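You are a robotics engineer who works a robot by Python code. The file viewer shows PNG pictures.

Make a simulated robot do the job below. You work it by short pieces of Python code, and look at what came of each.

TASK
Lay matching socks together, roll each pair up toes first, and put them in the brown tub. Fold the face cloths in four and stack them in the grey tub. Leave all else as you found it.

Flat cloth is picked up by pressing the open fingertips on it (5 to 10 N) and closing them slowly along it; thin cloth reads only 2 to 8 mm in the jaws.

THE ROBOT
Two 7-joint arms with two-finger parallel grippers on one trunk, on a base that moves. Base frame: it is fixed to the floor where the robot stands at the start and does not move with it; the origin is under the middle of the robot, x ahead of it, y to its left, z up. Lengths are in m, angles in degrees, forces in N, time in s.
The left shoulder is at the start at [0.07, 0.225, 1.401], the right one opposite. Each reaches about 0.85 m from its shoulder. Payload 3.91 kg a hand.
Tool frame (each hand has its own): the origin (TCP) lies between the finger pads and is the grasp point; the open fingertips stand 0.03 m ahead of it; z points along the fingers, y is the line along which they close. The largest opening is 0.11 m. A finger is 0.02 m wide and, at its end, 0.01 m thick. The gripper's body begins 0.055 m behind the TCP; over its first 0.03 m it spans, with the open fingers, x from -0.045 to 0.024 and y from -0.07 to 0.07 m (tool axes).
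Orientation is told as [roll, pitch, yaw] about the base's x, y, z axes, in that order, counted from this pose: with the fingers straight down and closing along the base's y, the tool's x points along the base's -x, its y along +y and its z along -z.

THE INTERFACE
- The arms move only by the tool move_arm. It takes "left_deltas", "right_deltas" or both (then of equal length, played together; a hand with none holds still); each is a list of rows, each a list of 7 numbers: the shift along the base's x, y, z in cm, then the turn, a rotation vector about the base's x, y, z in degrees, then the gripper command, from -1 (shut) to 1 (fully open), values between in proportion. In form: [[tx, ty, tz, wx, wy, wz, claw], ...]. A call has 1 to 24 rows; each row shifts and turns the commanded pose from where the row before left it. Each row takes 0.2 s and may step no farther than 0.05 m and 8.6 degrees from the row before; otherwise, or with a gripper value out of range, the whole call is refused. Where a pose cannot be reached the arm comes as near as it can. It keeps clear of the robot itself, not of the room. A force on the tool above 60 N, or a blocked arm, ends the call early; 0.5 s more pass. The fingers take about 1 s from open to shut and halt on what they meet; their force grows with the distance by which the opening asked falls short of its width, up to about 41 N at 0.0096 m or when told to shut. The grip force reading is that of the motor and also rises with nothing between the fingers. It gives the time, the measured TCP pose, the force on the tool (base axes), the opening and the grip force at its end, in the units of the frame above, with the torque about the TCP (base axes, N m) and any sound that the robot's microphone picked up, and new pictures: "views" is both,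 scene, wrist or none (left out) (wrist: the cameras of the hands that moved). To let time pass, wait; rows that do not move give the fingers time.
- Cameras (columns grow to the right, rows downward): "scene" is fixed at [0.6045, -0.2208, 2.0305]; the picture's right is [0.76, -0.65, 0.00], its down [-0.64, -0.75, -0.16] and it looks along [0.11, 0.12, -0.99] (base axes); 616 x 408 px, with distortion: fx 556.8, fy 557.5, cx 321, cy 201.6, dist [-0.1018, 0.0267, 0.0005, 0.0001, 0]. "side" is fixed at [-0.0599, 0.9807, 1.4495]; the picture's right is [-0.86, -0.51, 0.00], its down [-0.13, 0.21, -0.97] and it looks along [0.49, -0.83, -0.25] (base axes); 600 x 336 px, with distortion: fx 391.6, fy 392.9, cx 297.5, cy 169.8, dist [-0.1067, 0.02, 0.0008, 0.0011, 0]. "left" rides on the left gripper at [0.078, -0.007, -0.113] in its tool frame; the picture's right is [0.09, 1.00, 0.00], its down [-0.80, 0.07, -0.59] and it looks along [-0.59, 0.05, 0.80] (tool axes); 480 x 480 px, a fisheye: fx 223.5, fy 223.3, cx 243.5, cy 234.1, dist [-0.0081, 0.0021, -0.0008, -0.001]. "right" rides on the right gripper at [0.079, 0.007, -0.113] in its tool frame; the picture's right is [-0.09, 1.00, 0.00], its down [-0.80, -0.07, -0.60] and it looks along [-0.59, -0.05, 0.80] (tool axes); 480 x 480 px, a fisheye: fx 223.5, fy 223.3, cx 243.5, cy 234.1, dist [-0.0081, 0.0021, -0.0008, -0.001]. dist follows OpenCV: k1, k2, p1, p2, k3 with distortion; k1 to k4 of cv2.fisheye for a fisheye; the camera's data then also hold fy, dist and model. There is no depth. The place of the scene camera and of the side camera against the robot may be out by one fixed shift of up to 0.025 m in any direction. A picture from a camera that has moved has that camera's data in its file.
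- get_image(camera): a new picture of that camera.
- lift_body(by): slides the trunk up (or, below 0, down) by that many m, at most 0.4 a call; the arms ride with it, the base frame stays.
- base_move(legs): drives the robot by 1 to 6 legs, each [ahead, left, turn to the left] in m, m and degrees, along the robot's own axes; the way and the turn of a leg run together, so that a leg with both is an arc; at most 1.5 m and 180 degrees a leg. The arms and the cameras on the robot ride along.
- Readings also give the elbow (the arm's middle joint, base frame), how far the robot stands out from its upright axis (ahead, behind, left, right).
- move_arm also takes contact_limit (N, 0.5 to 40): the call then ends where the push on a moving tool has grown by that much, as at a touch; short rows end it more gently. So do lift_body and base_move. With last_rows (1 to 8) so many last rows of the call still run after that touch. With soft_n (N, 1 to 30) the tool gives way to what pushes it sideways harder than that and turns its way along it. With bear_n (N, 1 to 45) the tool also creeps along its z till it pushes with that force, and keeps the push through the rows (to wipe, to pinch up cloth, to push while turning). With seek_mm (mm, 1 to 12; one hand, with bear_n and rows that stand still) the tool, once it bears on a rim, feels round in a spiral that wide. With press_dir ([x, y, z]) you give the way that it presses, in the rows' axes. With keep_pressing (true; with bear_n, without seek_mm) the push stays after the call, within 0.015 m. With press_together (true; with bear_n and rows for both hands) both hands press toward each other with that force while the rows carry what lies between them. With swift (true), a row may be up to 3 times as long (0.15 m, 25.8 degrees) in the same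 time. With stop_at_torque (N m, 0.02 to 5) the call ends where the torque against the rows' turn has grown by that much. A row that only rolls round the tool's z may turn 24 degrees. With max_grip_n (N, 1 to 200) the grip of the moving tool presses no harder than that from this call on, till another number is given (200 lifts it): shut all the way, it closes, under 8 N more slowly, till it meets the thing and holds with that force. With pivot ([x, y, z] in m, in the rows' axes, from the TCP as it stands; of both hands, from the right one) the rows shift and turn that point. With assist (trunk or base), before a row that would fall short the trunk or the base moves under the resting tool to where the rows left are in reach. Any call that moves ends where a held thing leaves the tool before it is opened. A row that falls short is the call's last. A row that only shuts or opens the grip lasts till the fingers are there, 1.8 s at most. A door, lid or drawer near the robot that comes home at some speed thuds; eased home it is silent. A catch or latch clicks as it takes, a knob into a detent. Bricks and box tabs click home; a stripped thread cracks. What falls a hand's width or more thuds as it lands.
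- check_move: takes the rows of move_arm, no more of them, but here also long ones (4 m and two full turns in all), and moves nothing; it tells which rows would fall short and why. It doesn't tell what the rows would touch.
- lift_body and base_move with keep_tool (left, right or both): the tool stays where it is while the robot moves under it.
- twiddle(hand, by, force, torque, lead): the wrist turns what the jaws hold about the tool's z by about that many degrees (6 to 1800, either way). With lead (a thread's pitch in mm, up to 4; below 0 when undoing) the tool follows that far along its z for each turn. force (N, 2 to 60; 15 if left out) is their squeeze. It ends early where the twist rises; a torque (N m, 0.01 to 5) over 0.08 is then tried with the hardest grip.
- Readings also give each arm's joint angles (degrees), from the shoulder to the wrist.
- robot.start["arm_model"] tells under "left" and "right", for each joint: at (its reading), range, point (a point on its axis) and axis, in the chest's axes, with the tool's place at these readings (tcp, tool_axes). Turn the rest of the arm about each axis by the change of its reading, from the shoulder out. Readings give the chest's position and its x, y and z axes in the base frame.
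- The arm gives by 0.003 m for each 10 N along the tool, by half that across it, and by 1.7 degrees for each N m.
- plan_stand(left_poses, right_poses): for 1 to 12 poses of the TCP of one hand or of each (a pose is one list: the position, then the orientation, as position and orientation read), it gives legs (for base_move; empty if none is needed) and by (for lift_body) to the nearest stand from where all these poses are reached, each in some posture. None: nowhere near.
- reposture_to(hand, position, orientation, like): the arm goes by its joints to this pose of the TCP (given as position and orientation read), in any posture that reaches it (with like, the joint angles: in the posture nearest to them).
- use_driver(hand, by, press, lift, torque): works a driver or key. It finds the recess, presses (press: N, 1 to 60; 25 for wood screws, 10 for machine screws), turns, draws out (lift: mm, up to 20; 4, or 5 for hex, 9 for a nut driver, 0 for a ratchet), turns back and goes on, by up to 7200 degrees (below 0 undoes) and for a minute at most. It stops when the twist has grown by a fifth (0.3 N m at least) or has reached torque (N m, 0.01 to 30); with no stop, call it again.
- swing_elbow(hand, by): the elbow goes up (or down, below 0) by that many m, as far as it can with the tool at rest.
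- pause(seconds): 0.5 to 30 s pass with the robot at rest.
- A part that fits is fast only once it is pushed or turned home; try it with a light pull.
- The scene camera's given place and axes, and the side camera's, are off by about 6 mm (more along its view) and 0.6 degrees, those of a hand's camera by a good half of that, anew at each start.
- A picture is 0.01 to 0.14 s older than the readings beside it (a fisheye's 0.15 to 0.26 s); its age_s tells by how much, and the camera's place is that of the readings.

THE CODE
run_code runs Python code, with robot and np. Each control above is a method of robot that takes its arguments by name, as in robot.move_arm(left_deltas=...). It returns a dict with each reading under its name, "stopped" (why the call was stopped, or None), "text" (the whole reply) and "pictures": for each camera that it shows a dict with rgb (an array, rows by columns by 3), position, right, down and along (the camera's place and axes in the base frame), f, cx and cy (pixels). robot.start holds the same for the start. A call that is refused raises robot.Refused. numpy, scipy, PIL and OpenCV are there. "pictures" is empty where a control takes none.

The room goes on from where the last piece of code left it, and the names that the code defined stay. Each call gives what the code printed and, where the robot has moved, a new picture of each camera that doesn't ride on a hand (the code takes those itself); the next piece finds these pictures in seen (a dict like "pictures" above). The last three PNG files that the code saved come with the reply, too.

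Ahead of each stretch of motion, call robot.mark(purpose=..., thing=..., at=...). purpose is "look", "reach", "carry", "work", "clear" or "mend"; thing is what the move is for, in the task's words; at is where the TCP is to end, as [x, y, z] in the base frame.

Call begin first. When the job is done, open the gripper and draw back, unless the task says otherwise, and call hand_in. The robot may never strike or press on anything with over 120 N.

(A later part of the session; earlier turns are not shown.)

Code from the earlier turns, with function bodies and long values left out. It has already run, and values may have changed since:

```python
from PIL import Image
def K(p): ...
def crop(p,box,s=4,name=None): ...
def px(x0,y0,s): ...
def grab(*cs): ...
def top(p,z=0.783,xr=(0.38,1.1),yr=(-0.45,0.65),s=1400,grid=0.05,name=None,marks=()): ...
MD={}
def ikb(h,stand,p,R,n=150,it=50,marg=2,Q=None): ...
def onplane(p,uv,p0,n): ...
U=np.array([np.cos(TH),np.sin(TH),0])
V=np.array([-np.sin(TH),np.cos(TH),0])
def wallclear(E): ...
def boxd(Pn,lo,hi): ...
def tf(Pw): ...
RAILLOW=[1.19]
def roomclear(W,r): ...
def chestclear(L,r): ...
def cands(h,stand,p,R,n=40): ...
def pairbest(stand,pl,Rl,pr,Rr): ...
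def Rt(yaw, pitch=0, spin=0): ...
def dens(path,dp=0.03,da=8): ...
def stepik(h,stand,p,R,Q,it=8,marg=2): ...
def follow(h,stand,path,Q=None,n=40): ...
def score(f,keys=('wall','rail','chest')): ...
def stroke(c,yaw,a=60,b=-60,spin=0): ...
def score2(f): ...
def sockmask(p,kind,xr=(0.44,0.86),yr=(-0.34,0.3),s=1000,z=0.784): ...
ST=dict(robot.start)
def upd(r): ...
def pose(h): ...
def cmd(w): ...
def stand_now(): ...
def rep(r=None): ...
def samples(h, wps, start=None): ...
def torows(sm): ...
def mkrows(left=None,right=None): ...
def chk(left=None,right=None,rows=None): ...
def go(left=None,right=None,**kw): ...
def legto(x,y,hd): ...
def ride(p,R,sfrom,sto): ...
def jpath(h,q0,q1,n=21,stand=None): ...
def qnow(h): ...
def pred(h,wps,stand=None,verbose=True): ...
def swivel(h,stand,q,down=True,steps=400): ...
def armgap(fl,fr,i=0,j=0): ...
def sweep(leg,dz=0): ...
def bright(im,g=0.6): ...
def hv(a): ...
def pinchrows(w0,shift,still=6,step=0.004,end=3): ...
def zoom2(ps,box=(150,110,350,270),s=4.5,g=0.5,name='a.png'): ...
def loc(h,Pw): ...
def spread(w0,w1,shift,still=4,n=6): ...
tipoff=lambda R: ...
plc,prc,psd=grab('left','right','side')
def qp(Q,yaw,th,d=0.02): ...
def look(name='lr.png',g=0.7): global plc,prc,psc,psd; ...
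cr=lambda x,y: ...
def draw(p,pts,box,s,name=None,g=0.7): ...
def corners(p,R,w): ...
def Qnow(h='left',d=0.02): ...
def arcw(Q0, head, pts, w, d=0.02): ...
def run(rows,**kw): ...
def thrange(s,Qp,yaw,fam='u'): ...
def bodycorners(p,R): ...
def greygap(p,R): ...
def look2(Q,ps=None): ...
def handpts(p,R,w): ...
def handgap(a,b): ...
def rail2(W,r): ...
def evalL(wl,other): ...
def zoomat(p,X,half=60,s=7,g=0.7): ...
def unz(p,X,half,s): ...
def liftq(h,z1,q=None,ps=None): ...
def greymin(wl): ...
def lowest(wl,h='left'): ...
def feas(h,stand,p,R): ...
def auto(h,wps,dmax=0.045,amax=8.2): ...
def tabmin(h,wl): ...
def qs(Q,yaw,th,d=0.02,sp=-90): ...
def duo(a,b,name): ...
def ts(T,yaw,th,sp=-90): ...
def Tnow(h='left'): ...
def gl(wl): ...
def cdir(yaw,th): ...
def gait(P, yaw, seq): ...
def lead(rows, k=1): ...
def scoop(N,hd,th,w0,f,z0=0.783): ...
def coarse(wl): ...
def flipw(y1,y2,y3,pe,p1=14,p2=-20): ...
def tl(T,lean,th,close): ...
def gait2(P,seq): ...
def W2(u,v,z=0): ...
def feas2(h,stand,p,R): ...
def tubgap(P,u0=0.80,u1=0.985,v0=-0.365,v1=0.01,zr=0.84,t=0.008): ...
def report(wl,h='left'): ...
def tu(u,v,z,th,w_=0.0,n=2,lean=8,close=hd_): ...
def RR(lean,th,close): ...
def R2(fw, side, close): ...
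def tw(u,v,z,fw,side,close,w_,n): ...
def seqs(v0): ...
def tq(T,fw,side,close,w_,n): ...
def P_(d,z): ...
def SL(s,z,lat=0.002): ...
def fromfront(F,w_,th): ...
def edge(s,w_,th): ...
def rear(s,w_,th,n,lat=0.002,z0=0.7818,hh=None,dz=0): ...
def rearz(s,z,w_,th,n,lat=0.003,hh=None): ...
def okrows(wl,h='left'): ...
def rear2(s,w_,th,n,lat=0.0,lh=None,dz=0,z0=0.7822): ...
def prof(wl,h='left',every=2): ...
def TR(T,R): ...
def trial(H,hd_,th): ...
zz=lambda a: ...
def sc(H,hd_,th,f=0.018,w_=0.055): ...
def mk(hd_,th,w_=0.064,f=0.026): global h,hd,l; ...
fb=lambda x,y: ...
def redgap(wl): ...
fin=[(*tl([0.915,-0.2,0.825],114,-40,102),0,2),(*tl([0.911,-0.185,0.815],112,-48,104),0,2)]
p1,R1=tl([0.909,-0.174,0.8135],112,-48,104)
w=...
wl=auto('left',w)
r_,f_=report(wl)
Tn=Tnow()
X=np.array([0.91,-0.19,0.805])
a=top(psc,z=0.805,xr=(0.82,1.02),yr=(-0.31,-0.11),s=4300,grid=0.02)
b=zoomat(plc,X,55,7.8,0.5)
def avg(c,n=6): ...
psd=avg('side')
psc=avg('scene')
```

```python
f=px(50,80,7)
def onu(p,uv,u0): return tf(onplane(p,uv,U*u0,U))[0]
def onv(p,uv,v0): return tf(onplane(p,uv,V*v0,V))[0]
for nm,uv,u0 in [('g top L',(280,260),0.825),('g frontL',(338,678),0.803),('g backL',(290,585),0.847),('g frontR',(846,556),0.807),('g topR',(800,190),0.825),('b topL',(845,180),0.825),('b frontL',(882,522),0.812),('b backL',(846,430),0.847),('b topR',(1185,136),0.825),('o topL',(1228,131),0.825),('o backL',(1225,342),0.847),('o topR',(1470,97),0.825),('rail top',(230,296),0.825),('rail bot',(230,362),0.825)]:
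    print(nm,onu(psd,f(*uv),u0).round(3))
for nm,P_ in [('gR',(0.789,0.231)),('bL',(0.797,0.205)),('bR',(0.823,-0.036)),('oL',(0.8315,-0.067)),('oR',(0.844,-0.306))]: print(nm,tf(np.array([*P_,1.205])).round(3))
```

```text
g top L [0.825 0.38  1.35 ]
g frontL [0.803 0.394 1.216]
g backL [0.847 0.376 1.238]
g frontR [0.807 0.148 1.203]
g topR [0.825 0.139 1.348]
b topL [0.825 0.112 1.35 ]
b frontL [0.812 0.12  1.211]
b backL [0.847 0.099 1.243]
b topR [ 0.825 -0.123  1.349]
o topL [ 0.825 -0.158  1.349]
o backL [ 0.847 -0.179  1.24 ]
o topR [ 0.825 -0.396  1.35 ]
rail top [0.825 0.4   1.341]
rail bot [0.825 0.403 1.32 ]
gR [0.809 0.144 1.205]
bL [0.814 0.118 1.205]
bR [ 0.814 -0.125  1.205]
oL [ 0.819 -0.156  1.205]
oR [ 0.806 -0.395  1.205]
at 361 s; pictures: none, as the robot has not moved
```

```python
print({k:v for k,v in ST.items() if 'trunk' in k or 'stands' in k})
def RF(phi,psi=0,cam=1,chi=0):
    # phi: 0 fingers down, 90 forward, 135 forward-up; psi: fingers point to the left by that much; cam=1: camera on the left
    a=np.radians(phi); b=np.radians(psi); Uu=hv(6.2+chi); Vv=hv(96.2+chi); Zz=np.array([0,0,1.])
    y=cam*(np.cos(a)*Uu+np.sin(a)*Zz); z=np.cos(b)*(np.sin(a)*Uu-np.cos(a)*Zz)+np.sin(b)*Vv
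    return np.column_stack([np.cross(y,z),y,z])
def PF(u_,v_,z_,phi,psi=0,cam=1,chi=0):
    R=RF(phi,psi,cam,chi); return (W2(u_,v_,z_)-0.03*R[:,2],R)
def cpath(vg,vf,psi,cam,phig=135,u0=0.59):
    return [PF(0.775,vg,1.17,phig,psi,cam),PF(0.815,vg,1.225,phig,psi,cam),PF(0.72,vg,1.28,115,psi,cam),PF(0.63,vg,1.26,95,psi,cam),PF(u0,vf,1.12,75,psi,cam),PF(u0-0.01,vf,1.03,65,psi,cam),PF(u0+0.11,vf,0.91,50,psi,cam),PF(u0+0.01,vf,0.80,50,psi,cam),PF(u0-0.025,vf,0.835,50,psi,cam)]
def best(h_,stand,path,n=40):
    f=follow(h_,stand,path,n=n)
    if f is None: return None
    lim=MD[h_]['lim']; m=np.degrees(np.minimum(f['Q']-lim[:,0],lim[:,1]-f['Q'])).min((0,2))
    tb=(f['W'][:,:,:8,2]-f['r'][:8]).min((0,2))-0.78
    cl=np.min([f['rc'][k] for k in('wall','chest','postL','grey')]+[tb],0); ok=(f['err']<2e-3)&(cl>0.02)
    if not ok.any(): return None
    i=np.argmax(np.where(ok,m+200*np.minimum(cl,0.08),-1)); return dict(n=int(ok.sum()),N=len(ok),m=m[i],cl=cl[i],q0=np.degrees(f['Q'][0,i]).round(),q1=np.degrees(f['Q'][-1,i]).round(),f=f,i=i)
import time; t0=time.time()
VC={'green':0.263,'blue':-0.004,'orange':-0.276}
for stand in [(0.15,0.04,6,1.25),(0.15,0.04,6,1.35),(0.24,0.05,6,1.25)]:
    print(stand)
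    for h_,sg in(('left',1),('right',-1)):
        for cam in(1,-1):
            out=[]
            for nm,vc in VC.items():
                psi={'green':15,'blue':0,'orange':-15}[nm]
                b=best(h_,stand,cpath(vc+sg*0.09,sg*0.09,psi,cam),n=30)
                out.append('%s: -'%nm if b is None else '%s: %d/%d m%.0f cl%.2f %s'%(nm,b['n'],b['N'],b['m'],b['cl'],b['q0'].astype(int).tolist()))
            print('  ',h_,cam,' | '.join(out))
print(time.time()-t0)
```

```text
{'trunk travel left (down, up)': [-0.846, 0.094], 'stands out': [0.58, 0.26, 0.47, 0.34]}
(0.15, 0.04, 6, 1.25)
   left 1 green: - | blue: - | orange: -
   left -1 green: - | blue: - | orange: -
   right 1 green: - | blue: - | orange: -
   right -1 green: - | blue: - | orange: -
(0.15, 0.04, 6, 1.35)
   left 1 green: - | blue: - | orange: -
   left -1 green: - | blue: - | orange: -
   right 1 green: - | blue: - | orange: -
   right -1 green: - | blue: - | orange: -
(0.24, 0.05, 6, 1.25)
   left 1 green: - | blue: - | orange: -
   left -1 green: - | blue: - | orange: -
   right 1 green: - | blue: - | orange: -
   right -1 green: - | blue: - | orange: -
4.119000196456909
at 361 s; pictures: none, as the robot has not moved
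```

```python
for stand in [(0.15,0.04,6,1.25),(0.05,0.0,6,1.3),(0.24,0.05,6,1.35)]:
    print(stand)
    for h_,sg in(('left',1),('right',-1)):
        for cam in(1,-1):
            path=cpath(-0.004+sg*0.09,sg*0.09,0,cam)
            print('  ',h_,cam,[len(ikb(h_,stand,*p_,n=60)[0]) for p_ in path])
stand=(0.15,0.04,6,1.25)
f=follow('left',stand,cpath(0.086,0.09,0,1),n=40)
if f:
    for i in range(f['Q'].shape[1]): print(round(f['err'][i],3),np.degrees(f['Q'][0,i]).round(),np.degrees(f['Q'][-1,i]).round(),{k:round(float(v[i]),2) for k,v in f['rc'].items()})
```

```text
(0.15, 0.04, 6, 1.25)
   left 1 [35, 35, 25, 29, 0, 30, 32, 32, 32]
   left -1 [22, 28, 32, 29, 0, 21, 40, 35, 30]
   right 1 [30, 16, 25, 0, 0, 0, 33, 45, 31]
   right -1 [32, 32, 36, 0, 0, 0, 35, 33, 24]
(0.05, 0.0, 6, 1.3)
   left 1 [25, 27, 27, 33, 28, 29, 32, 32, 27]
   left -1 [20, 15, 30, 40, 35, 32, 32, 33, 37]
   right 1 [20, 20, 29, 30, 26, 35, 36, 36, 36]
   right -1 [25, 21, 34, 32, 34, 25, 27, 28, 37]
(0.24, 0.05, 6, 1.35)
   left 1 [26, 20, 27, 0, 19, 18, 26, 32, 21]
   left -1 [23, 21, 20, 0, 17, 14, 32, 25, 30]
   right 1 [23, 27, 16, 0, 0, 25, 36, 21, 28]
   right -1 [35, 28, 28, 0, 0, 33, 29, 36, 34]
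0.046 [ 42.  18. -78.  80.  80.   5. -63.] [ -24.    8.  -45.  119.   54.  -36. -105.] {'wall': 0.45, 'rail': -0.01, 'postL': 0.26, 'back': 0.26, 'grey': 0.05, 'brown': 0.16, 'chest': -0.05}
0.046 [   5.  -16.  -12.   92.   -0.   36. -110.] [ -24.    8.  -45.  119.   54.  -36. -105.] {'wall': 0.45, 'rail': -0.01, 'postL': 0.26, 'back': 0.26, 'grey': 0.05, 'brown': 0.16, 'chest': -0.05}
0.046 [   5.  -19.   -9.   92.   -6.   35. -114.] [ -24.    8.  -45.  119.   54.  -36. -105.] {'wall': 0.45, 'rail': -0.01, 'postL': 0.26, 'back': 0.26, 'grey': 0.05, 'brown': 0.16, 'chest': -0.05}
0.046 [ 41.  18. -77.  81.  79.   5. -63.] [ -24.    8.  -45.  119.   54.  -36. -105.] {'wall': 0.45, 'rail': -0.01, 'postL': 0.26, 'back': 0.26, 'grey': 0.05, 'brown': 0.16, 'chest': -0.05}
0.046 [   5.  -19.   -9.   92.   -6.   35. -114.] [ -24.    8.  -45.  119.   54.  -36. -105.] {'wall': 0.45, 'rail': -0.01, 'postL': 0.26, 'back': 0.26, 'grey': 0.05, 'brown': 0.16, 'chest': -0.05}
0.046 [   5.  -19.   -9.   92.   -6.   35. -114.] [ -24.    8.  -45.  119.   54.  -36. -105.] {'wall': 0.45, 'rail': -0.01, 'postL': 0.26, 'back': 0.26, 'grey': 0.05, 'brown': 0.16, 'chest': -0.05}
0.046 [ 20.   8. -46.  88.  50.  26. -79.] [ -24.    8.  -45.  119.   54.  -36. -105.] {'wall': 0.45, 'rail': -0.01, 'postL': 0.26, 'back': 0.26, 'grey': 0.05, 'brown': 0.16, 'chest': -0.05}
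0.046 [ 30.  14. -61.  84.  66.  16. -70.] [ -24.    8.  -45.  119.   54.  -36. -105.] {'wall': 0.45, 'rail': -0.01, 'postL': 0.26, 'back': 0.26, 'grey': 0.05, 'brown': 0.16, 'chest': -0.05}
0.046 [ 42.  18. -78.  80.  80.   4. -63.] [ -24.    8.  -45.  119.   54.  -36. -105.] {'wall': 0.45, 'rail': -0.01, 'postL': 0.26, 'back': 0.26, 'grey': 0.05, 'brown': 0.16, 'chest': -0.05}
0.046 [ 24.  11. -52.  86.  57.  22. -75.] [ -24.    8.  -45.  119.   54.  -36. -105.] {'wall': 0.45, 'rail': -0.01, 'postL': 0.26, 'back': 0.26, 'grey': 0.05, 'brown': 0.16, 'chest': -0.05}
0.046 [ 17.   5. -41.  89.  44.  28. -83.] [ -24.    8.  -45.  119.   54.  -36. -105.] {'wall': 0.45, 'rail': -0.01, 'postL': 0.26, 'back': 0.26, 'grey': 0.05, 'brown': 0.16, 'chest': -0.05}
0.046 [   5.  -19.   -9.   92.   -6.   35. -114.] [ -24.    8.  -45.  119.   54.  -36. -105.] {'wall': 0.45, 'rail': -0.01, 'postL': 0.26, 'back': 0.26, 'grey': 0.05, 'brown': 0.16, 'chest': -0.05}
0.046 [   5.  -19.   -9.   92.   -6.   35. -114.] [ -24.    8.  -45.  119.   54.  -36. -105.] {'wall': 0.45, 'rail': -0.01, 'postL': 0.26, 'back': 0.26, 'grey': 0.05, 'brown': 0.16, 'chest': -0.05}
0.046 [   5.  -19.   -9.   92.   -6.   35. -114.] [ -24.    8.  -45.  119.   54.  -36. -105.] {'wall': 0.45, 'rail': -0.01, 'postL': 0.26, 'back': 0.26, 'grey': 0.05, 'brown': 0.16, 'chest': -0.05}
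0.046 [ 41.  18. -77.  81.  79.   5. -63.] [ -24.    8.  -45.  119.   54.  -36. -105.] {'wall': 0.45, 'rail': -0.01, 'postL': 0.26, 'back': 0.26, 'grey': 0.05, 'brown': 0.16, 'chest': -0.05}
0.046 [ 42.  18. -78.  80.  80.   4. -63.] [ -24.    8.  -45.  119.   54.  -36. -105.] {'wall': 0.45, 'rail': -0.01, 'postL': 0.26, 'back': 0.26, 'grey': 0.05, 'brown': 0.16, 'chest': -0.05}
0.046 [ 42.  18. -78.  80.  80.   4. -63.] [ -24.    8.  -45.  119.   54.  -36. -105.] {'wall': 0.45, 'rail': -0.01, 'postL': 0.26, 'back': 0.26, 'grey': 0.05, 'brown': 0.16, 'chest': -0.05}
0.046 [  9.  -5. -25.  91.  21.  34. -97.] [ -24.    8.  -45.  119.   54.  -36. -105.] {'wall': 0.45, 'rail': -0.01, 'postL': 0.26, 'back': 0.26, 'grey': 0.05, 'brown': 0.16, 'chest': -0.05}
0.046 [   5.  -19.   -9.   92.   -6.   36. -114.] [ -24.    8.  -45.  119.   54.  -36. -105.] {'wall': 0.45, 'rail': -0.01, 'postL': 0.26, 'back': 0.26, 'grey': 0.05, 'brown': 0.16, 'chest': -0.05}
0.046 [ 15.   3. -36.  90.  38.  30. -87.] [ -24.    8.  -45.  119.   54.  -36. -105.] {'wall': 0.45, 'rail': -0.01, 'postL': 0.26, 'back': 0.26, 'grey': 0.05, 'brown': 0.16, 'chest': -0.05}
0.046 [ 31.  15. -62.  84.  67.  16. -69.] [ -24.    8.  -45.  119.   54.  -36. -105.] {'wall': 0.45, 'rail': -0.01, 'postL': 0.26, 'back': 0.26, 'grey': 0.05, 'brown': 0.16, 'chest': -0.05}
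at 361 s; pictures: none, as the robot has not moved
```

```python
def cpath(vg,vf,psi,cam,phig=135,u0=0.60):
    return [PF(0.775,vg,1.17,phig,psi,cam),PF(0.815,vg,1.225,phig,psi,cam),PF(0.745,vg,1.195,110,psi,cam),PF(0.69,vg,1.15,85,psi,cam),PF(u0+0.03,vf,1.08,62,psi,cam),PF(u0-0.01,vf,1.03,55,psi,cam),PF(u0+0.11,vf,0.91,50,psi,cam),PF(u0+0.01,vf,0.80,50,psi,cam),PF(u0-0.025,vf,0.835,50,psi,cam)]
t0=time.time()
for stand in [(0.15,0.04,6,1.35),(0.15,0.04,6,1.44),(0.07,0.03,6,1.3),(0.07,0.03,6,1.4),(0.22,0.05,6,1.44)]:
    print(stand)
    for h_,sg in(('left',1),('right',-1)):
        for cam in(1,-1):
            out=[]
            for nm,vc in VC.items():
                psi={'green':15,'blue':0,'orange':-15}[nm]
                b=best(h_,stand,cpath(vc+sg*0.09,sg*0.09,psi,cam),n=30)
                out.append('%s: -'%nm if b is None else '%s: %d/%d m%.0f cl%.2f %s'%(nm,b['n'],b['N'],b['m'],b['cl'],b['q0'].astype(int).tolist()))
            print('  ',h_,cam,' | '.join(out))
print(time.time()-t0)
```

```text
(0.15, 0.04, 6, 1.35)
   left 1 green: - | blue: - | orange: -
   left -1 green: - | blue: - | orange: -
   right 1 green: - | blue: - | orange: -
   right -1 green: - | blue: - | orange: -
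(0.15, 0.04, 6, 1.44)
   left 1 green: - | blue: - | orange: -
   left -1 green: - | blue: - | orange: -
   right 1 green: - | blue: - | orange: 6/10 m5 cl0.03 [22, 11, -19, 40, 69, 50, 157]
   right -1 green: - | blue: - | orange: -
(0.07, 0.03, 6, 1.3)
   left 1 green: - | blue: 4/8 m3 cl0.03 [33, -2, -43, 55, 55, 36, -64] | orange: -
   left -1 green: - | blue: 4/12 m2 cl0.06 [46, 2, -74, 42, 79, 11, 138] | orange: -
   right 1 green: - | blue: 6/12 m18 cl0.06 [34, 7, -50, 58, 61, 29, 126] | orange: -
   right -1 green: - | blue: 7/15 m18 cl0.06 [34, 7, -50, 58, 61, 28, -54] | orange: -
(0.07, 0.03, 6, 1.4)
   left 1 green: - | blue: - | orange: -
   left -1 green: - | blue: - | orange: -
   right 1 green: - | blue: - | orange: 5/15 m2 cl0.03 [41, 6, -10, 18, 60, 60, 152]
   right -1 green: - | blue: 5/18 m13 cl0.02 [35, -10, -24, 28, 54, 62, -53] | orange: -
(0.22, 0.05, 6, 1.44)
   left 1 green: - | blue: - | orange: -
   left -1 green: - | blue: - | orange: -
   right 1 green: - | blue: 4/8 m15 cl0.03 [5, 4, -37, 67, 59, 55, 121] | orange: 2/15 m8 cl0.02 [5, 19, -22, 62, 72, 43, 154]
   right -1 green: - | blue: 6/12 m15 cl0.03 [6, 4, -39, 65, 63, 54, -56] | orange: -
5.556964159011841
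at 361 s; pictures: none, as the robot has not moved
```

```python
def why(h_,stand,path,n=40,k=2):
    f=follow(h_,stand,path,n=n)
    if f is None: print('     no ik'); return
    lim=MD[h_]['lim']; m=np.degrees(np.minimum(f['Q']-lim[:,0],lim[:,1]-f['Q']))
    tb=(f['W'][:,:,:8,2]-f['r'][:8]).min((0,2))-0.78
    cl=np.min([f['rc'][k_] for k_ in('wall','chest','postL','grey')]+[tb],0)
    sc_=-f['err']*10+np.minimum(cl,0.05)
    for i in np.argsort(-sc_)[:k]:
        j=np.unravel_index(np.argmin(m[:,i]),m[:,i].shape)
        print('     err %.3f'%f['err'][i],np.degrees(f['Q'][0,i]).round().astype(int).tolist(),np.degrees(f['Q'][-1,i]).round().astype(int).tolist(),'lim j%d at %d/%d m%.0f'%(j[1]+1,j[0],len(m),m[:,i].min()),{k_:round(float(f['rc'][k_][i]),2) for k_ in('wall','chest','grey')},'tb %.2f'%tb[i])
for stand in [(0.15,0.04,6,1.35),(0.07,0.03,6,1.3)]:
    print(stand)
    for h_,sg in(('left',1),('right',-1)):
        for nm,vc in VC.items():
            psi={'green':15,'blue':0,'orange':-15}[nm]; print('  ',h_,nm)
            why(h_,stand,cpath(vc+sg*0.09,sg*0.09,psi,1),k=1)
```

```text
(0.15, 0.04, 6, 1.35)
   left green
     err 0.000 [9, 15, -19, 77, 51, 37, -52] [-18, -6, -42, 89, 60, -19, -102] lim j5 at 22/38 m2 {'wall': 0.39, 'chest': -0.02, 'grey': 0.08} tb 0.11
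   left blue
     err 0.000 [25, 5, -57, 64, 71, 31, -58] [-10, 19, -56, 99, 50, -35, -76] lim j5 at 17/31 m2 {'wall': 0.46, 'chest': 0.0, 'grey': 0.05} tb 0.11
   left orange
     no ik
   right green
     err 0.000 [30, -19, -52, 41, 50, 47, 103] [-20, 33, -37, 107, 14, -24, 124] lim j2 at 0/38 m4 {'wall': 0.12, 'chest': -0.02, 'grey': 0.14} tb 0.11
   right blue
     err 0.000 [29, 15, -67, 66, 79, 21, 131] [-2, 34, -66, 103, 49, -40, 119] lim j5 at 17/31 m2 {'wall': 0.04, 'chest': 0.02, 'grey': 0.23} tb 0.11
   right orange
     err 0.000 [16, 29, -34, 69, 69, 25, 147] [-19, 3, -42, 95, 58, -24, 82] lim j5 at 18/38 m2 {'wall': 0.03, 'chest': -0.01, 'grey': 0.19} tb 0.11
(0.07, 0.03, 6, 1.3)
   left green
     err 0.000 [21, 3, -1, 70, 22, 40, -72] [-10, -15, -33, 90, 57, -23, -114] lim j5 at 22/38 m2 {'wall': 0.38, 'chest': -0.04, 'grey': 0.08} tb 0.11
   left blue
     err 0.000 [47, 2, -77, 41, 80, 8, -40] [1, 19, -53, 100, 43, -46, -75] lim j5 at 16/31 m2 {'wall': 0.47, 'chest': 0.06, 'grey': 0.05} tb 0.11
   left orange
     no ik
   right green
     no ik
   right blue
     err 0.000 [39, 9, -61, 54, 70, 21, 133] [-4, 23, -45, 104, 34, -45, 108] lim j5 at 0/31 m14 {'wall': 0.08, 'chest': 0.08, 'grey': 0.23} tb 0.11
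   right orange
     err 0.000 [44, 31, -70, 47, 80, -1, 163] [18, 21, -75, 92, 72, -60, 103] lim j5 at 18/38 m2 {'wall': -0.01, 'chest': 0.08, 'grey': 0.19} tb 0.09
at 361 s; pictures: none, as the robot has not moved
```

```python
def vcheck(stand,paths,show=True):
    # the robot's own check for paths given at another stand (same place relative to the chest), from the present postures
    s0=stand_now(); rows={}
    for h_,path in paths.items():
        w=[(*ride(p_,R_,stand,s0),None,1) for p_,R_ in path]; rows[h_+'_deltas']=torows(samples(h_,w))
    n=max(len(v) for v in rows.values())
    for k in rows: rows[k]+=[[0,0,0,0,0,0,rows[k][-1][6]]]*(n-len(rows[k]))
    t=robot.check_move(**rows)['text']
    if show: print('   check:',t[:420])
    return t
def vfollow(h_,stand,path,q=None,every=None):
    p0=ride(*pose(h_),stand_now(),stand); f=follow(h_,stand,[p0]+list(path),Q=qnow(h_) if q is None else q)
    print('  ',h_,'err %.3f'%f['err'][0],np.degrees(f['Q'][-1,0]).round().astype(int).tolist(),{k_:round(float(f['rc'][k_][0]),2) for k_ in('wall','chest','grey','rail')})
    if every:
        d=dens([p0]+list(path))
        for j in range(0,len(d),every): print('      ',j,tf(d[j][0]+0.03*d[j][1][:,2]).round(2),np.degrees(f['Q'][j,0]).round().astype(int).tolist(),f['W'][j,0,2].round(2))
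    return f
stand=(0.12,0.03,6.2,1.32)
for h_ in('left','right'):
    p_,R_=ride(*pose(h_),stand_now(),stand); print(h_,tf(p_).round(3),R_.round(2).tolist())
L=[PF(0.70,0.11,1.0,60,-10,1),PF(0.74,0.09,1.11,110,0,1)]+cpath(0.086,0.09,0,1,u0=0.62)
Rr=[PF(0.56,-0.12,0.95,40,0,1),PF(0.70,-0.095,1.08,100,0,1)]+cpath(-0.094,-0.09,0,1,u0=0.62)
vfollow('left',stand,L,every=5); vfollow('right',stand,Rr,every=5); vcheck(stand,{'left':L,'right':Rr})
```

```text
left [0.678 0.059 0.881] [[-0.78, -0.27, 0.56], [-0.55, 0.73, -0.41], [-0.3, -0.63, -0.72]]
right [ 0.37  -0.071  0.839] [[-0.99, 0.15, -0.07], [0.15, 0.99, 0.01], [0.07, -0.0, -1.0]]
   left err 0.270 [-1, 22, -57, 100, 46, -43, -72] {'wall': 0.35, 'chest': -0.02, 'grey': 0.05, 'rail': -0.01}
       0 [0.69 0.04 0.86] [49, 38, -82, 88, -20, -21, 133] [0.34 0.45 1.16]
       5 [0.69 0.07 0.9 ] [61, 39, -92, 97, -26, -35, 109] [0.36 0.46 1.2 ]
       10 [0.7  0.09 0.94] [72, 41, -103, 105, -24, -47, 81] [0.37 0.47 1.24]
       15 [0.7  0.1  0.98] [88, 41, -123, 112, -8, -54, 46] [0.38 0.47 1.3 ]
       20 [0.72 0.1  1.05] [88, 25, -145, 105, 67, -67, -15] [0.43 0.41 1.29]
       25 [0.75 0.09 1.13] [85, 17, -145, 85, 82, -60, -25] [0.44 0.37 1.28]
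       30 [0.8  0.09 1.21] [39, -21, -104, 4, 82, -13, 2] [0.35 0.16 1.11]
       35 [0.75 0.09 1.2 ] [49, -21, -63, 4, 82, 19, -29] [0.39 0.16 1.15]
       40 [0.68 0.09 1.13] [40, -21, -80, 4, 82, -13, -26] [0.36 0.16 1.11]
       45 [0.61 0.09 1.03] [34, -21, -74, 4, 82, -17, -30] [0.34 0.15 1.1 ]
       50 [0.71 0.09 0.93] [13, 17, -47, 99, 32, -57, -70] [0.24 0.34 1.04]
       55 [0.65 0.09 0.82] [4, 18, -52, 91, 36, -43, -66] [0.19 0.34 1.03]
   right err 0.000 [-8, 24, -47, 104, 39, -41, 108] {'wall': 0.06, 'chest': 0.05, 'grey': 0.23, 'rail': -0.01}
       0 [ 0.37 -0.07  0.81] [-28, 9, -24, 119, -16, -93, 57] [ 0.1  -0.24  1.05]
       5 [ 0.46 -0.09  0.87] [-30, 9, -19, 129, -4, -80, 72] [ 0.09 -0.24  1.05]
       10 [ 0.54 -0.11  0.94] [-14, 31, -37, 131, 30, -71, 100] [ 0.18 -0.33  1.06]
       15 [ 0.63 -0.11  1.01] [9, 38, -63, 122, 61, -42, 102] [ 0.28 -0.35  1.08]
       20 [ 0.72 -0.09  1.1 ] [18, 28, -65, 98, 64, -5, 111] [ 0.32 -0.3   1.07]
       25 [ 0.79 -0.09  1.19] [33, 13, -59, 67, 69, 21, 126] [ 0.39 -0.22  1.08]
       30 [ 0.76 -0.09  1.2 ] [29, 27, -61, 97, 61, -6, 111] [ 0.37 -0.29  1.09]
       35 [ 0.69 -0.09  1.15] [20, 33, -60, 123, 62, -42, 94] [ 0.33 -0.32  1.08]
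       40 [ 0.62 -0.09  1.05] [16, 29, -62, 127, 75, -65, 80] [ 0.31 -0.31  1.06]
       45 [ 0.69 -0.09  0.95] [7, 21, -41, 108, 31, -58, 107] [ 0.27 -0.28  1.04]
       50 [ 0.67 -0.09  0.84] [1, 19, -42, 95, 28, -44, 111] [ 0.25 -0.27  1.03]
   check: every row is in reach
at 361 s; pictures: scene, side
```

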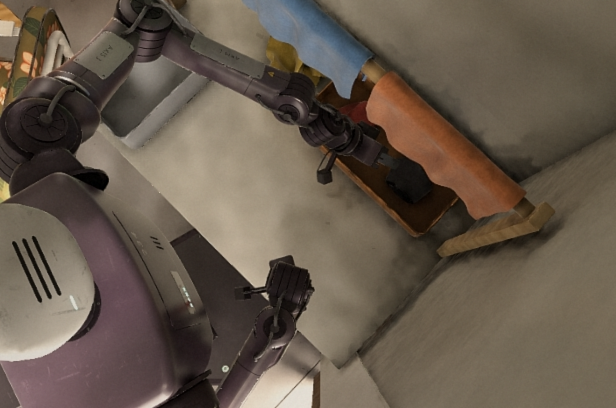

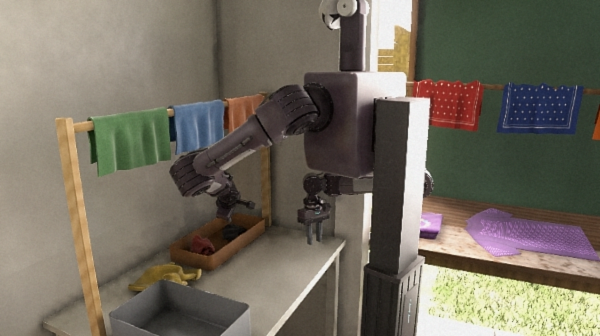

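```python
def PT(u_,v_,z_,close,fw=0,side=0):
    R=R2(fw+1e-6,side,close); return (W2(u_,v_,z_)-0.03*R[:,2],R)
def second(uc,vf=0.0):
    return [PT(uc-0.02,vf+0.03,0.87,60,15),PT(uc,vf,0.783,96.2),PT(uc-0.01,vf+0.03,0.94,85),PT(0.69,0.2,1.02,40),PT(0.73,0.343,1.0,6.2),PT(0.72,0.343,0.9,6.2,10),PT(0.62,0.343,0.80,6.2,20),PT(0.6,0.33,0.95,6.2,25)]
for stand in [(0.12,0.03,6.2,1.35),(0.16,0.04,6.2,1.35),(0.16,0.04,6.2,1.30),(0.12,0.03,6.2,1.28)]:
    print(stand)
    L=[PF(0.72,0.10,1.08,90,-10,1)]+cpath(0.086,0.09,0,1,u0=0.61)+second(0.675)
    Rr=[PF(0.56,-0.12,0.95,40,0,1),PF(0.70,-0.095,1.08,100,0,1)]+cpath(-0.094,-0.09,0,1,u0=0.61)+[PF(0.52,-0.2,0.92,50,0,1)]
    print('  left'); why('left',stand,L[1:],k=1); vfollow('right',stand,Rr); vcheck(stand,{'left':L[:10],'right':Rr[1:11]}); vcheck(stand,{'left':[L[0],L[6]]+L[8:],'right':Rr[-1:]})
```

```text
(0.12, 0.03, 6.2, 1.35)
  left
     err 0.012 [35, 3, -68, 49, 80, 21, -46] [-3, -13, 26, 116, -22, -86, -97] lim j2 at 41/77 m2 {'wall': 0.36, 'chest': -0.03, 'grey': -0.03} tb 0.11
   right err 0.000 [-37, 38, -23, 127, 26, -37, 113] {'wall': 0.13, 'chest': 0.03, 'grey': 0.23, 'rail': -0.01}
   check: every row is in reach
   check: left hand would fall short: row 6 (row 6: the arm would meet the robot's body; short by 0.062 m and 25.0 degrees; another posture of the arm reaches the last pose; with assist the robot looks for a place from which the rows are in reach)
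(0.16, 0.04, 6.2, 1.35)
  left
     err 0.023 [29, 8, -69, 63, 80, 22, -54] [-11, -18, 25, 124, -14, -85, -106] lim j2 at 40/77 m2 {'wall': 0.36, 'chest': -0.05, 'grey': -0.03} tb 0.11
   right err 0.000 [-44, 45, -26, 131, 34, -33, 113] {'wall': 0.12, 'chest': -0.0, 'grey': 0.23, 'rail': -0.01}
   check: left hand would fall short: row 7 (row 7: the arm would meet the robot's body; short by 0.018 m and 2.0 degrees; another posture of the arm reaches the last pose; with assist the robot looks for a place from which the rows are in reach)
right hand would fall short: row 6 (row 6: the arm would meet the robot's body; short by 0.037 m and 12.0 degrees; another posture of the arm reaches the last pose; with assist the ro
   check: every row is in reach
(0.16, 0.04, 6.2, 1.3)
  left
     err 0.049 [16, 5, -43, 82, 49, 34, -77] [-8, -15, 22, 129, -5, -94, -111] lim j2 at 42/77 m2 {'wall': 0.36, 'chest': -0.04, 'grey': -0.03} tb 0.11
   right err 0.024 [-50, 43, -19, 140, 32, -37, 109] {'wall': -0.04, 'chest': -0.02, 'grey': 0.23, 'rail': -0.01}
   check: left hand would fall short: row 6, 7 (row 6: the arm would meet the robot's body; short by 0.023 m and 7.0 degrees; another posture of the arm reaches the last pose; with assist the robot looks for a place from which the rows are in reach)
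right hand would fall short: row 6, 7 (row 6: the arm would meet the robot's body; short by 0.073 m and 22.0 degrees; another posture of the arm reaches the last pose; with assist 
   check: every row is in reach
(0.12, 0.03, 6.2, 1.28)
  left
     err 0.048 [43, 13, -78, 67, 80, 7, -54] [1, -10, 21, 124, -5, -97, -108] lim j2 at 37/77 m2 {'wall': 0.36, 'chest': -0.05, 'grey': -0.03} tb 0.11
   right err 0.000 [-45, 17, -8, 140, 13, -44, 97] {'wall': -0.03, 'chest': -0.01, 'grey': 0.23, 'rail': -0.01}
   check: left hand would fall short: row 6, 7 (row 6: the arm would meet the other arm; short by 0.014 m and 4.0 degrees; another posture of the arm reaches the last pose; with assist the robot looks for a place from which the rows are in reach)
right hand would fall short: row 6, 7 (row 6: the arm would meet the other arm; short by 0.012 m and 4.0 degrees; another posture of the arm reaches the last pose; with assist the rob
   check: left hand would fall short: row 6, 7, 8, 9, 10, 11, 12 (row 6: the arm would meet the robot's body; short by 0.057 m and 24.0 degrees; another posture of the arm reaches the last pose; with assist the robot looks for a place from which the rows are in reach)
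at 361 s; pictures: scene, side
```

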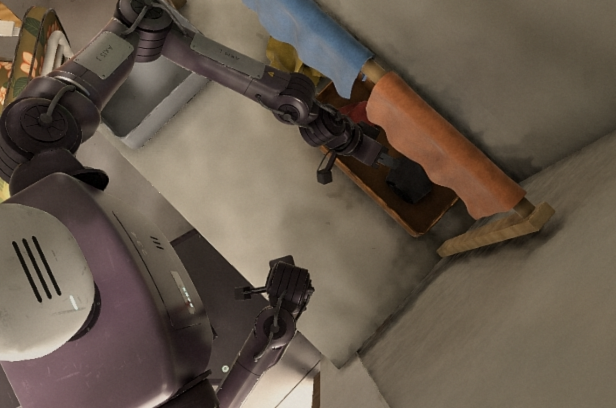

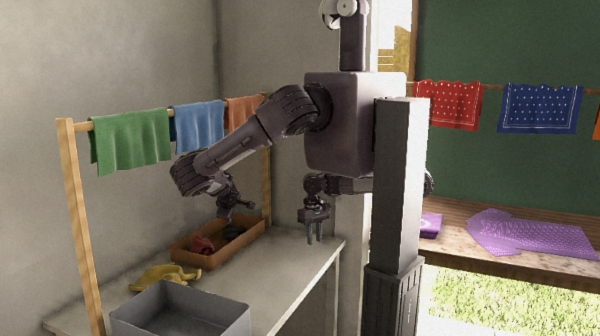

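```python
stand=(0.115,0.03,6.2,1.351)
leg=legto(*stand[:3]); print(leg); sweep(leg)
# fine sweep of the left hand over the brown tub and the yellow cloth
x,y,hd0,z=stand_now(); s0=stand_now(); g=[]
for k in range(20):
    th=np.radians(hd0+leg[2]*(k+.5)/20); x+=(leg[0]*np.cos(th)-leg[1]*np.sin(th))/20; y+=(leg[0]*np.sin(th)+leg[1]*np.cos(th))/20
    s=(x,y,hd0+leg[2]*(k+1)/20,z); P_=handpts(*ride(*pose('left'),s0,s),0.025); Pr=handpts(*ride(*pose('right'),s0,s),0.03)
    g.append([tubgap(P_),boxd(tf(P_),[0.497,0.243,0],[0.795,0.445,0.882]).min(),P_[:,2].min(),Pr[:,2].min()])
print(np.min(g,0).round(3))
```

```text
[-0.20597702765872766, 0.07561312693194988, 16.3]
end [0.115 0.03  6.2   1.351] {'lwall': 0.239, 'lrail': 0.04, 'lpostL': 0.186, 'lback': 0.203, 'lgrey': 0.084, 'lbrown': 0.062, 'rwall': 0.112, 'rrail': 0.249, 'rpostL': 0.584, 'rback': 0.48, 'rgrey': 0.26, 'rbrown': 0.229} base centre to chair foot, wall end, legs [0.35 0.38 0.38 0.51]
[0.032 0.092 0.872 0.839]
at 361 s; pictures: none, as the robot has not moved
```

```python
robot.mark(purpose='reach',thing='blue face cloth on the rail: stand back to take it with both hands',at=W2(0.69,0.04,0.9).round(3).tolist())
r=upd(robot.base_move(legs=[leg])); rep(r); look()
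```

```text
text: ['stops so far: 1, the hardest at 101 N']
  left [0.6605, 0.1308, 0.9117] [-41.3, -17.2, 34.9] F [-0.7, -0.2, 0.7] w 0.0252 g 0.1 q [49.0, 38.6, -82.4, 89.2, -20.2, -21.5, 132.5] el [0.33, 0.449, 1.192]
  right [0.3684, -0.0307, 0.87] [-0.2, 4.0, -8.7] F [-0.5, 0.9, 0.4] w 0.0299 g 0.0 q [-27.4, 10.1, -25.4, 118.8, -15.9, -93.0, 57.6] el [0.092, -0.246, 1.08]
  t 362.9 stand (0.1118, 0.0266, 6.2, 1.3512)
at 363 s; pictures: scene, side, lr.png
```

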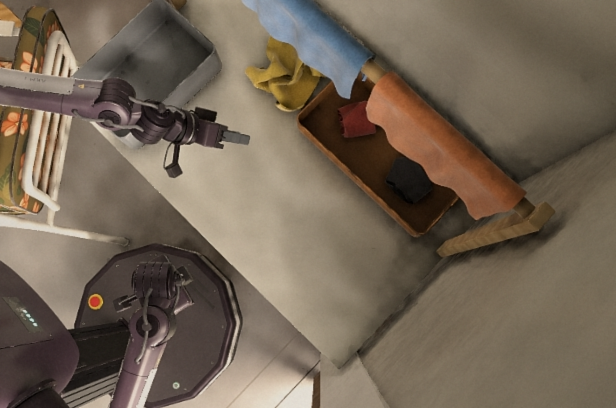

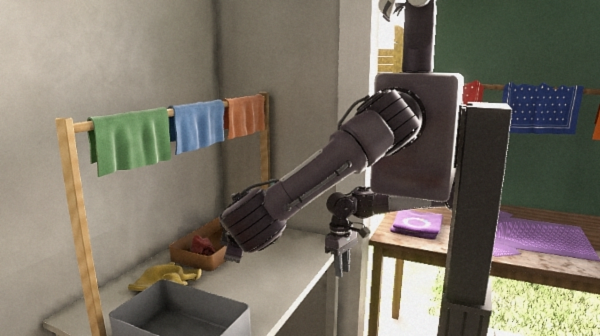

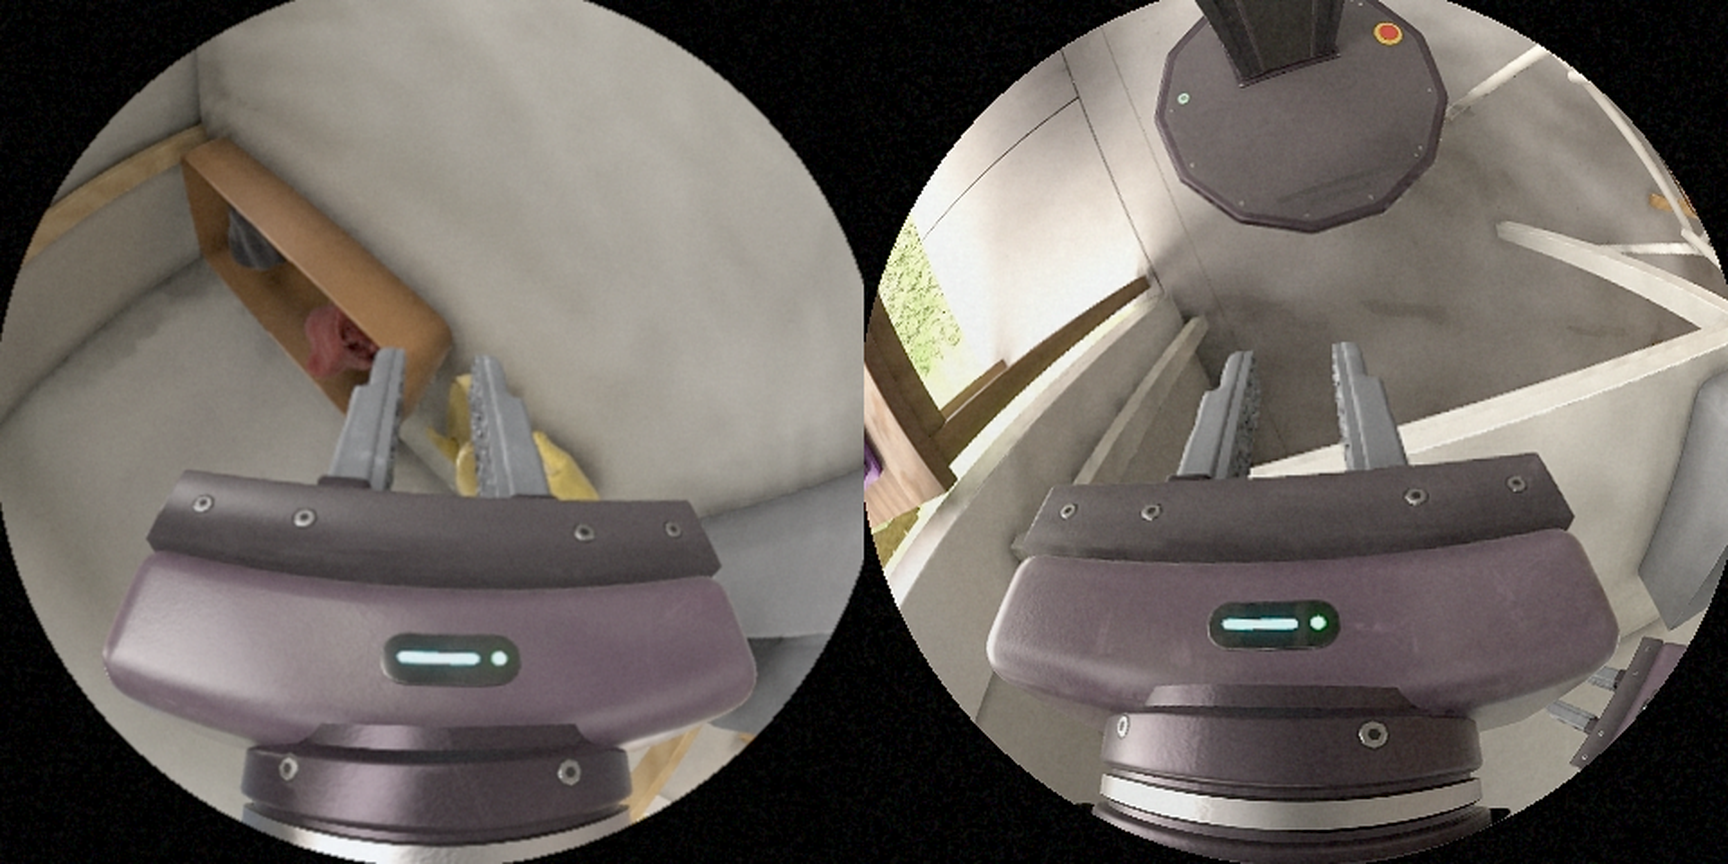

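```python
psc=avg('scene'); psd=avg('side'); psc0,psd0=psc,psd
top(psc,z=0.785,xr=(0.42,1.05),yr=(-0.42,0.55),s=1700,name='a.png')
stand=stand_now()
def W4(ps,w_,n=1): return [(p_,R_,w_,n) for p_,R_ in ps]
tgtL=PF(0.765,0.092,1.155,135,0,1)
for nm,mid in [('direct',[]),('a',[PF(0.70,0.10,0.95,75,-25,1)]),('b',[PT(0.72,0.08,0.98,100,70,30)]),('c',[PF(0.68,0.14,0.90,55,0,1)]),('d',[PF(0.72,0.12,1.0,100,-20,1)])]:
    print(nm); vfollow('left',stand,mid+[tgtL]); 
    w=auto('left',W4(mid+[tgtL],0.05)); print(len(samples('left',w))-1); vcheck(stand,{'left':mid+[tgtL]})
sw=swivel('left',stand,qnow('left')[0],True); print(sw[::6].round(2)[:,[0,1,2,3,4,5,6,9]])
```

```text
direct
   left err 0.030 [81, -6, -145, 57, -57, -113, 116] {'wall': 0.41, 'chest': 0.1, 'grey': 0.09, 'rail': 0.06}
20
   check: every row is in reach
a
   left err 0.000 [35, 2, -68, 44, 82, 23, -42] {'wall': 0.46, 'chest': 0.05, 'grey': 0.04, 'rail': 0.07}
26
   check: every row is in reach
b
   left err 0.000 [35, 2, -68, 44, 82, 23, -42] {'wall': 0.44, 'chest': 0.05, 'grey': 0.09, 'rail': 0.07}
21
   check: every row is in reach
c
   left err 0.223 [31, -21, -133, 4, 82, -40, 4] {'wall': 0.33, 'chest': -0.03, 'grey': 0.07, 'rail': 0.08}
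26
   check: every row is in reach
d
   left err 0.000 [35, 2, -68, 44, 82, 23, -42] {'wall': 0.46, 'chest': 0.05, 'grey': 0.01, 'rail': 0.07}
24
   check: every row is in reach
[[ 49.    38.6  -82.4   89.2  -20.2  -21.5  132.5    1.19]
 [ 43.79  37.93 -75.13  89.02 -22.54 -22.74 128.15   1.18]
 [ 38.69  36.74 -67.92  88.82 -24.8  -24.14 123.7    1.16]
 [ 33.76  35.03 -60.8   88.6  -26.99 -25.72 119.11   1.14]
 [ 29.06  32.79 -53.82  88.38 -29.1  -27.49 114.34   1.13]
 [ 24.66  30.03 -47.    88.16 -31.1  -29.47 109.34   1.11]
 [ 20.61  26.76 -40.4   87.93 -32.94 -31.65 104.11   1.1 ]
 [ 16.96  23.02 -34.04  87.72 -34.58 -34.03  98.61   1.09]
 [ 13.73  18.86 -27.97  87.54 -35.96 -36.6   92.85   1.08]
 [ 10.94  14.35 -22.19  87.4  -36.99 -39.31  86.82   1.07]
 [  8.58   9.57 -16.72  87.31 -37.6  -42.11  80.51   1.06]
 [  6.65   4.6  -11.57  87.29 -37.73 -44.95  73.94   1.06]
 [  5.11  -0.46  -6.73  87.35 -37.31 -47.76  67.09   1.05]
 [  3.94  -5.52  -2.22  87.5  -36.27 -50.46  59.98   1.06]
 [  3.12 -10.52   1.96  87.72 -34.59 -52.99  52.64   1.06]
 [  2.62 -15.37   5.82  88.02 -32.26 -55.29  45.1    1.06]
 [  2.44 -20.02   9.37  88.36 -29.31 -57.32  37.41   1.07]]
at 363 s; pictures: scene, side, a.png
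```

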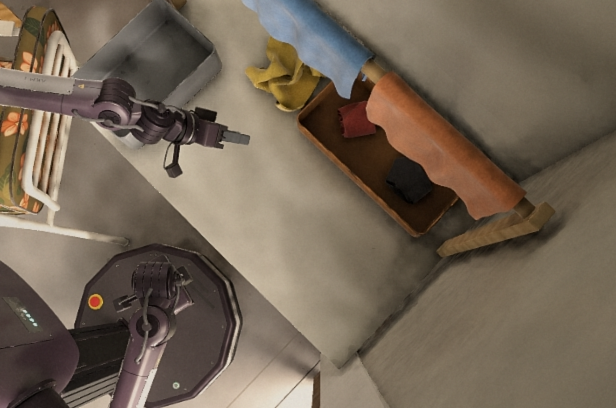

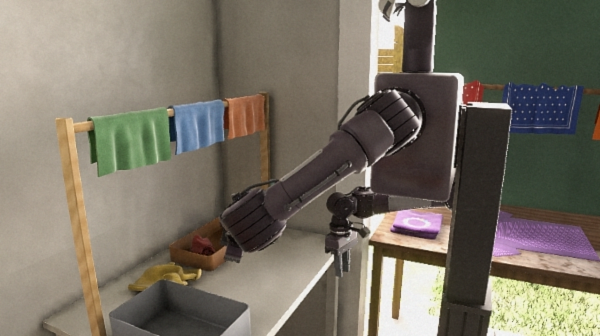

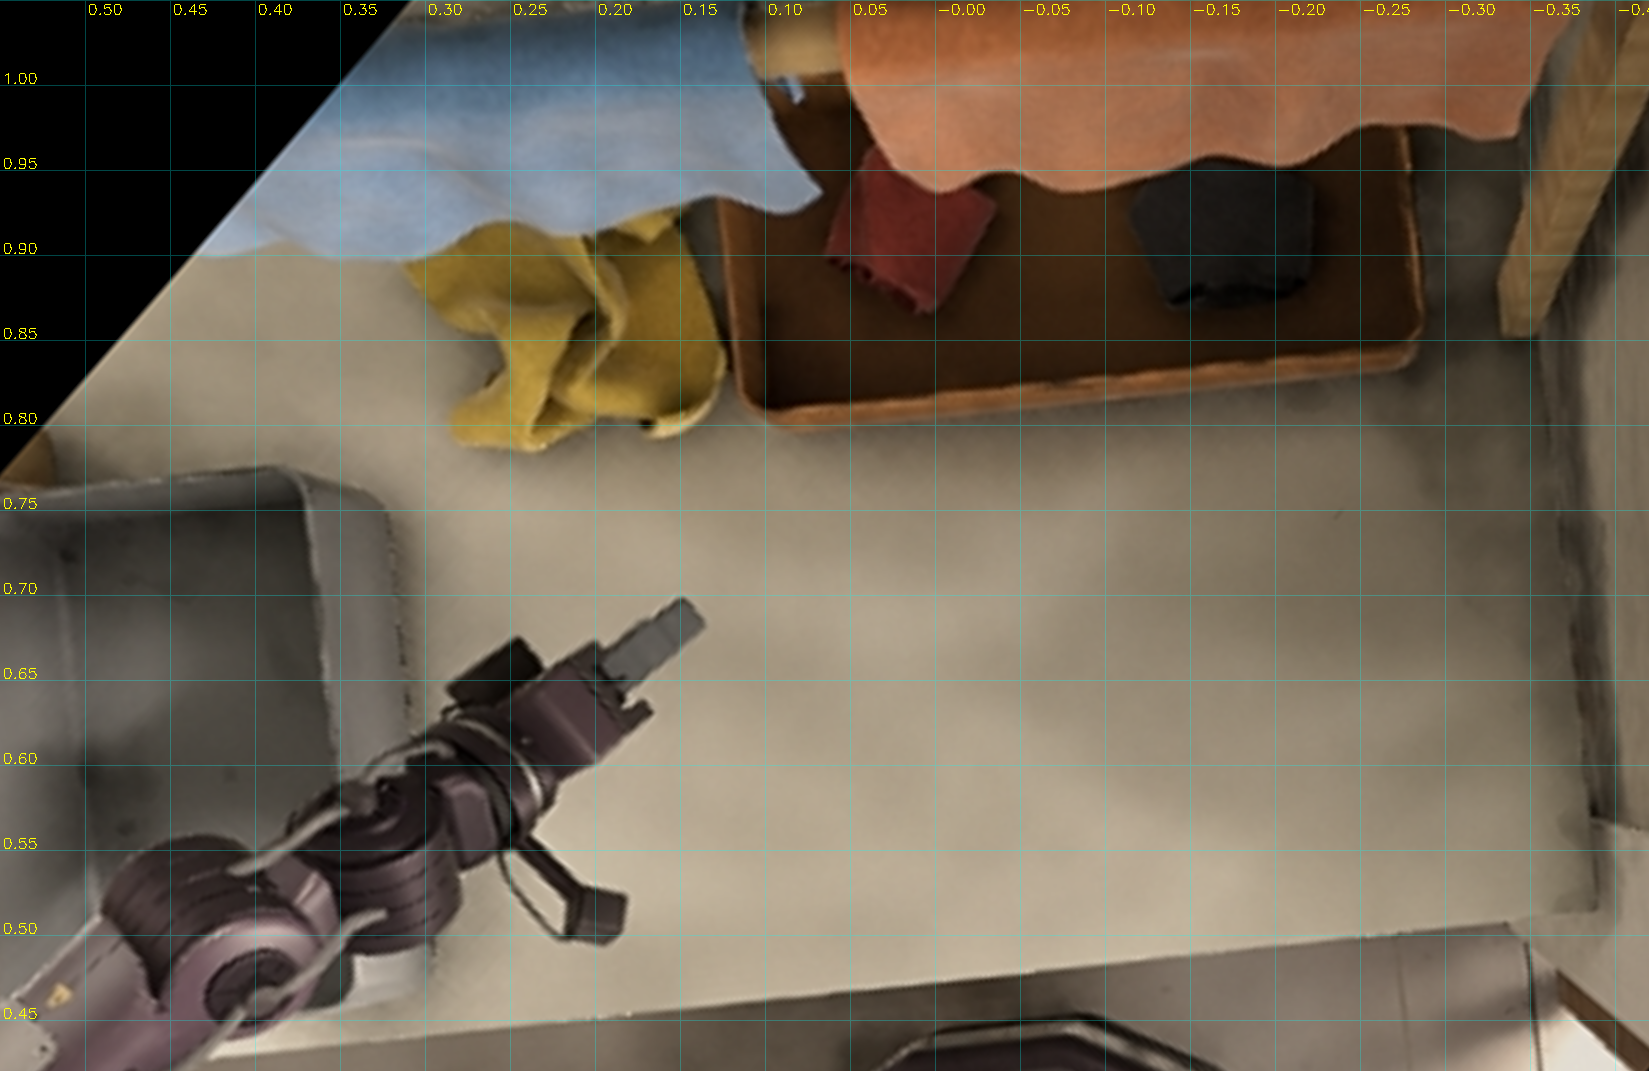

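```python
def duoprep(Lw,Rw):
    # same number of rows per waypoint pair
    a=auto('left',Lw); b=auto('right',Rw); n=[max(x[3],y[3]) for x,y in zip(a,b)]
    return [(*x[:3],k) for x,k in zip(a,n)],[(*y[:3],k) for y,k in zip(b,n)]
def duochk(Lw,Rw):
    sl,sr=samples('left',Lw),samples('right',Rw); fl,fr_=pred('left',Lw),pred('right',Rw)
    n=max(len(sl),len(sr)); sl+= [sl[-1]]*(n-len(sl)); sr+=[sr[-1]]*(n-len(sr))
    gy=lambda sm:min(float(boxd(tf(handpts(*s)),[0.497,0.243,0],[0.795,0.445,0.882]).min()) for s in sm)
    print(' rows',n-1,'handgap %.3f'%min(handgap(a,b) for a,b in zip(sl,sr)),'grey %.3f %.3f'%(gy(sl),gy(sr)),'tub %.3f %.3f'%tuple(min(tubgap(handpts(*s)) for s in sm) for sm in(sl,sr)),'low %.3f %.3f'%tuple(min(handpts(*s)[:,2].min() for s in sm) for sm in(sl,sr)),'handwall %.3f'%min(wallclear(handpts(*s)).min() for s in sr))
    rows=mkrows(Lw,Rw) if n-1<=24 else mkrows(coarse(Lw),coarse(Rw))
    t=robot.check_move(**{h_+'_deltas':v for h_,v in rows.items()})['text']; print(' check:',t[:500]); return 'every row' in t
psL,psR=-10,8
Lw=W4([PT(0.72,0.08,0.98,100,70,30),PF(0.745,0.092,1.09,112,-15,1),PF(0.765,0.095,1.16,135,psL,1)],0.05)
Rw=W4([PF(0.56,-0.13,0.95,45,5,1),PF(0.70,-0.11,1.075,100,psR,1),PF(0.765,-0.102,1.16,135,psR,1)],0.05)
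Lw,Rw=duoprep(Lw,Rw); print([w[3] for w in Lw]); duochk(Lw,Rw); duochk(Lw[:2],Rw[:2])
```

```text
[11, 15, 5]
pred left err 0.0000 [ 40.  13. -83.  51.  82.  15. -39.] el [0.34 0.33 1.13] {'wall': 0.458, 'rail': 0.067, 'postL': 0.244, 'back': 0.315, 'grey': 0.055, 'brown': 0.142, 'chest': 0.088}
pred right err 0.0000 [11. -3. -7. 73. -6. 50. 79.] el [ 0.28 -0.16  1.06] {'wall': 0.221, 'rail': 0.067, 'postL': 0.474, 'back': 0.313, 'grey': 0.263, 'brown': 0.187, 'chest': -0.003}
 rows 31 handgap 0.095 grey 0.092 0.270 tub 0.123 0.191 low 0.872 0.839 handwall 0.241
 check: every row is in reach
pred left err 0.0000 [  56.   26. -119.   73.   82.  -20.  -36.] el [0.37 0.4  1.19] {'wall': 0.458, 'rail': 0.126, 'postL': 0.26, 'back': 0.345, 'grey': 0.055, 'brown': 0.142, 'chest': 0.132}
pred right err 0.0000 [-15.  -5.  -7. 104.  -4.  10.  82.] el [ 0.15 -0.17  1.06] {'wall': 0.239, 'rail': 0.165, 'postL': 0.525, 'back': 0.394, 'grey': 0.263, 'brown': 0.221, 'chest': -0.003}
 rows 26 handgap 0.099 grey 0.092 0.270 tub 0.123 0.213 low 0.872 0.839 handwall 0.241
 check: every row is in reach
at 363 s; pictures: scene, side
```

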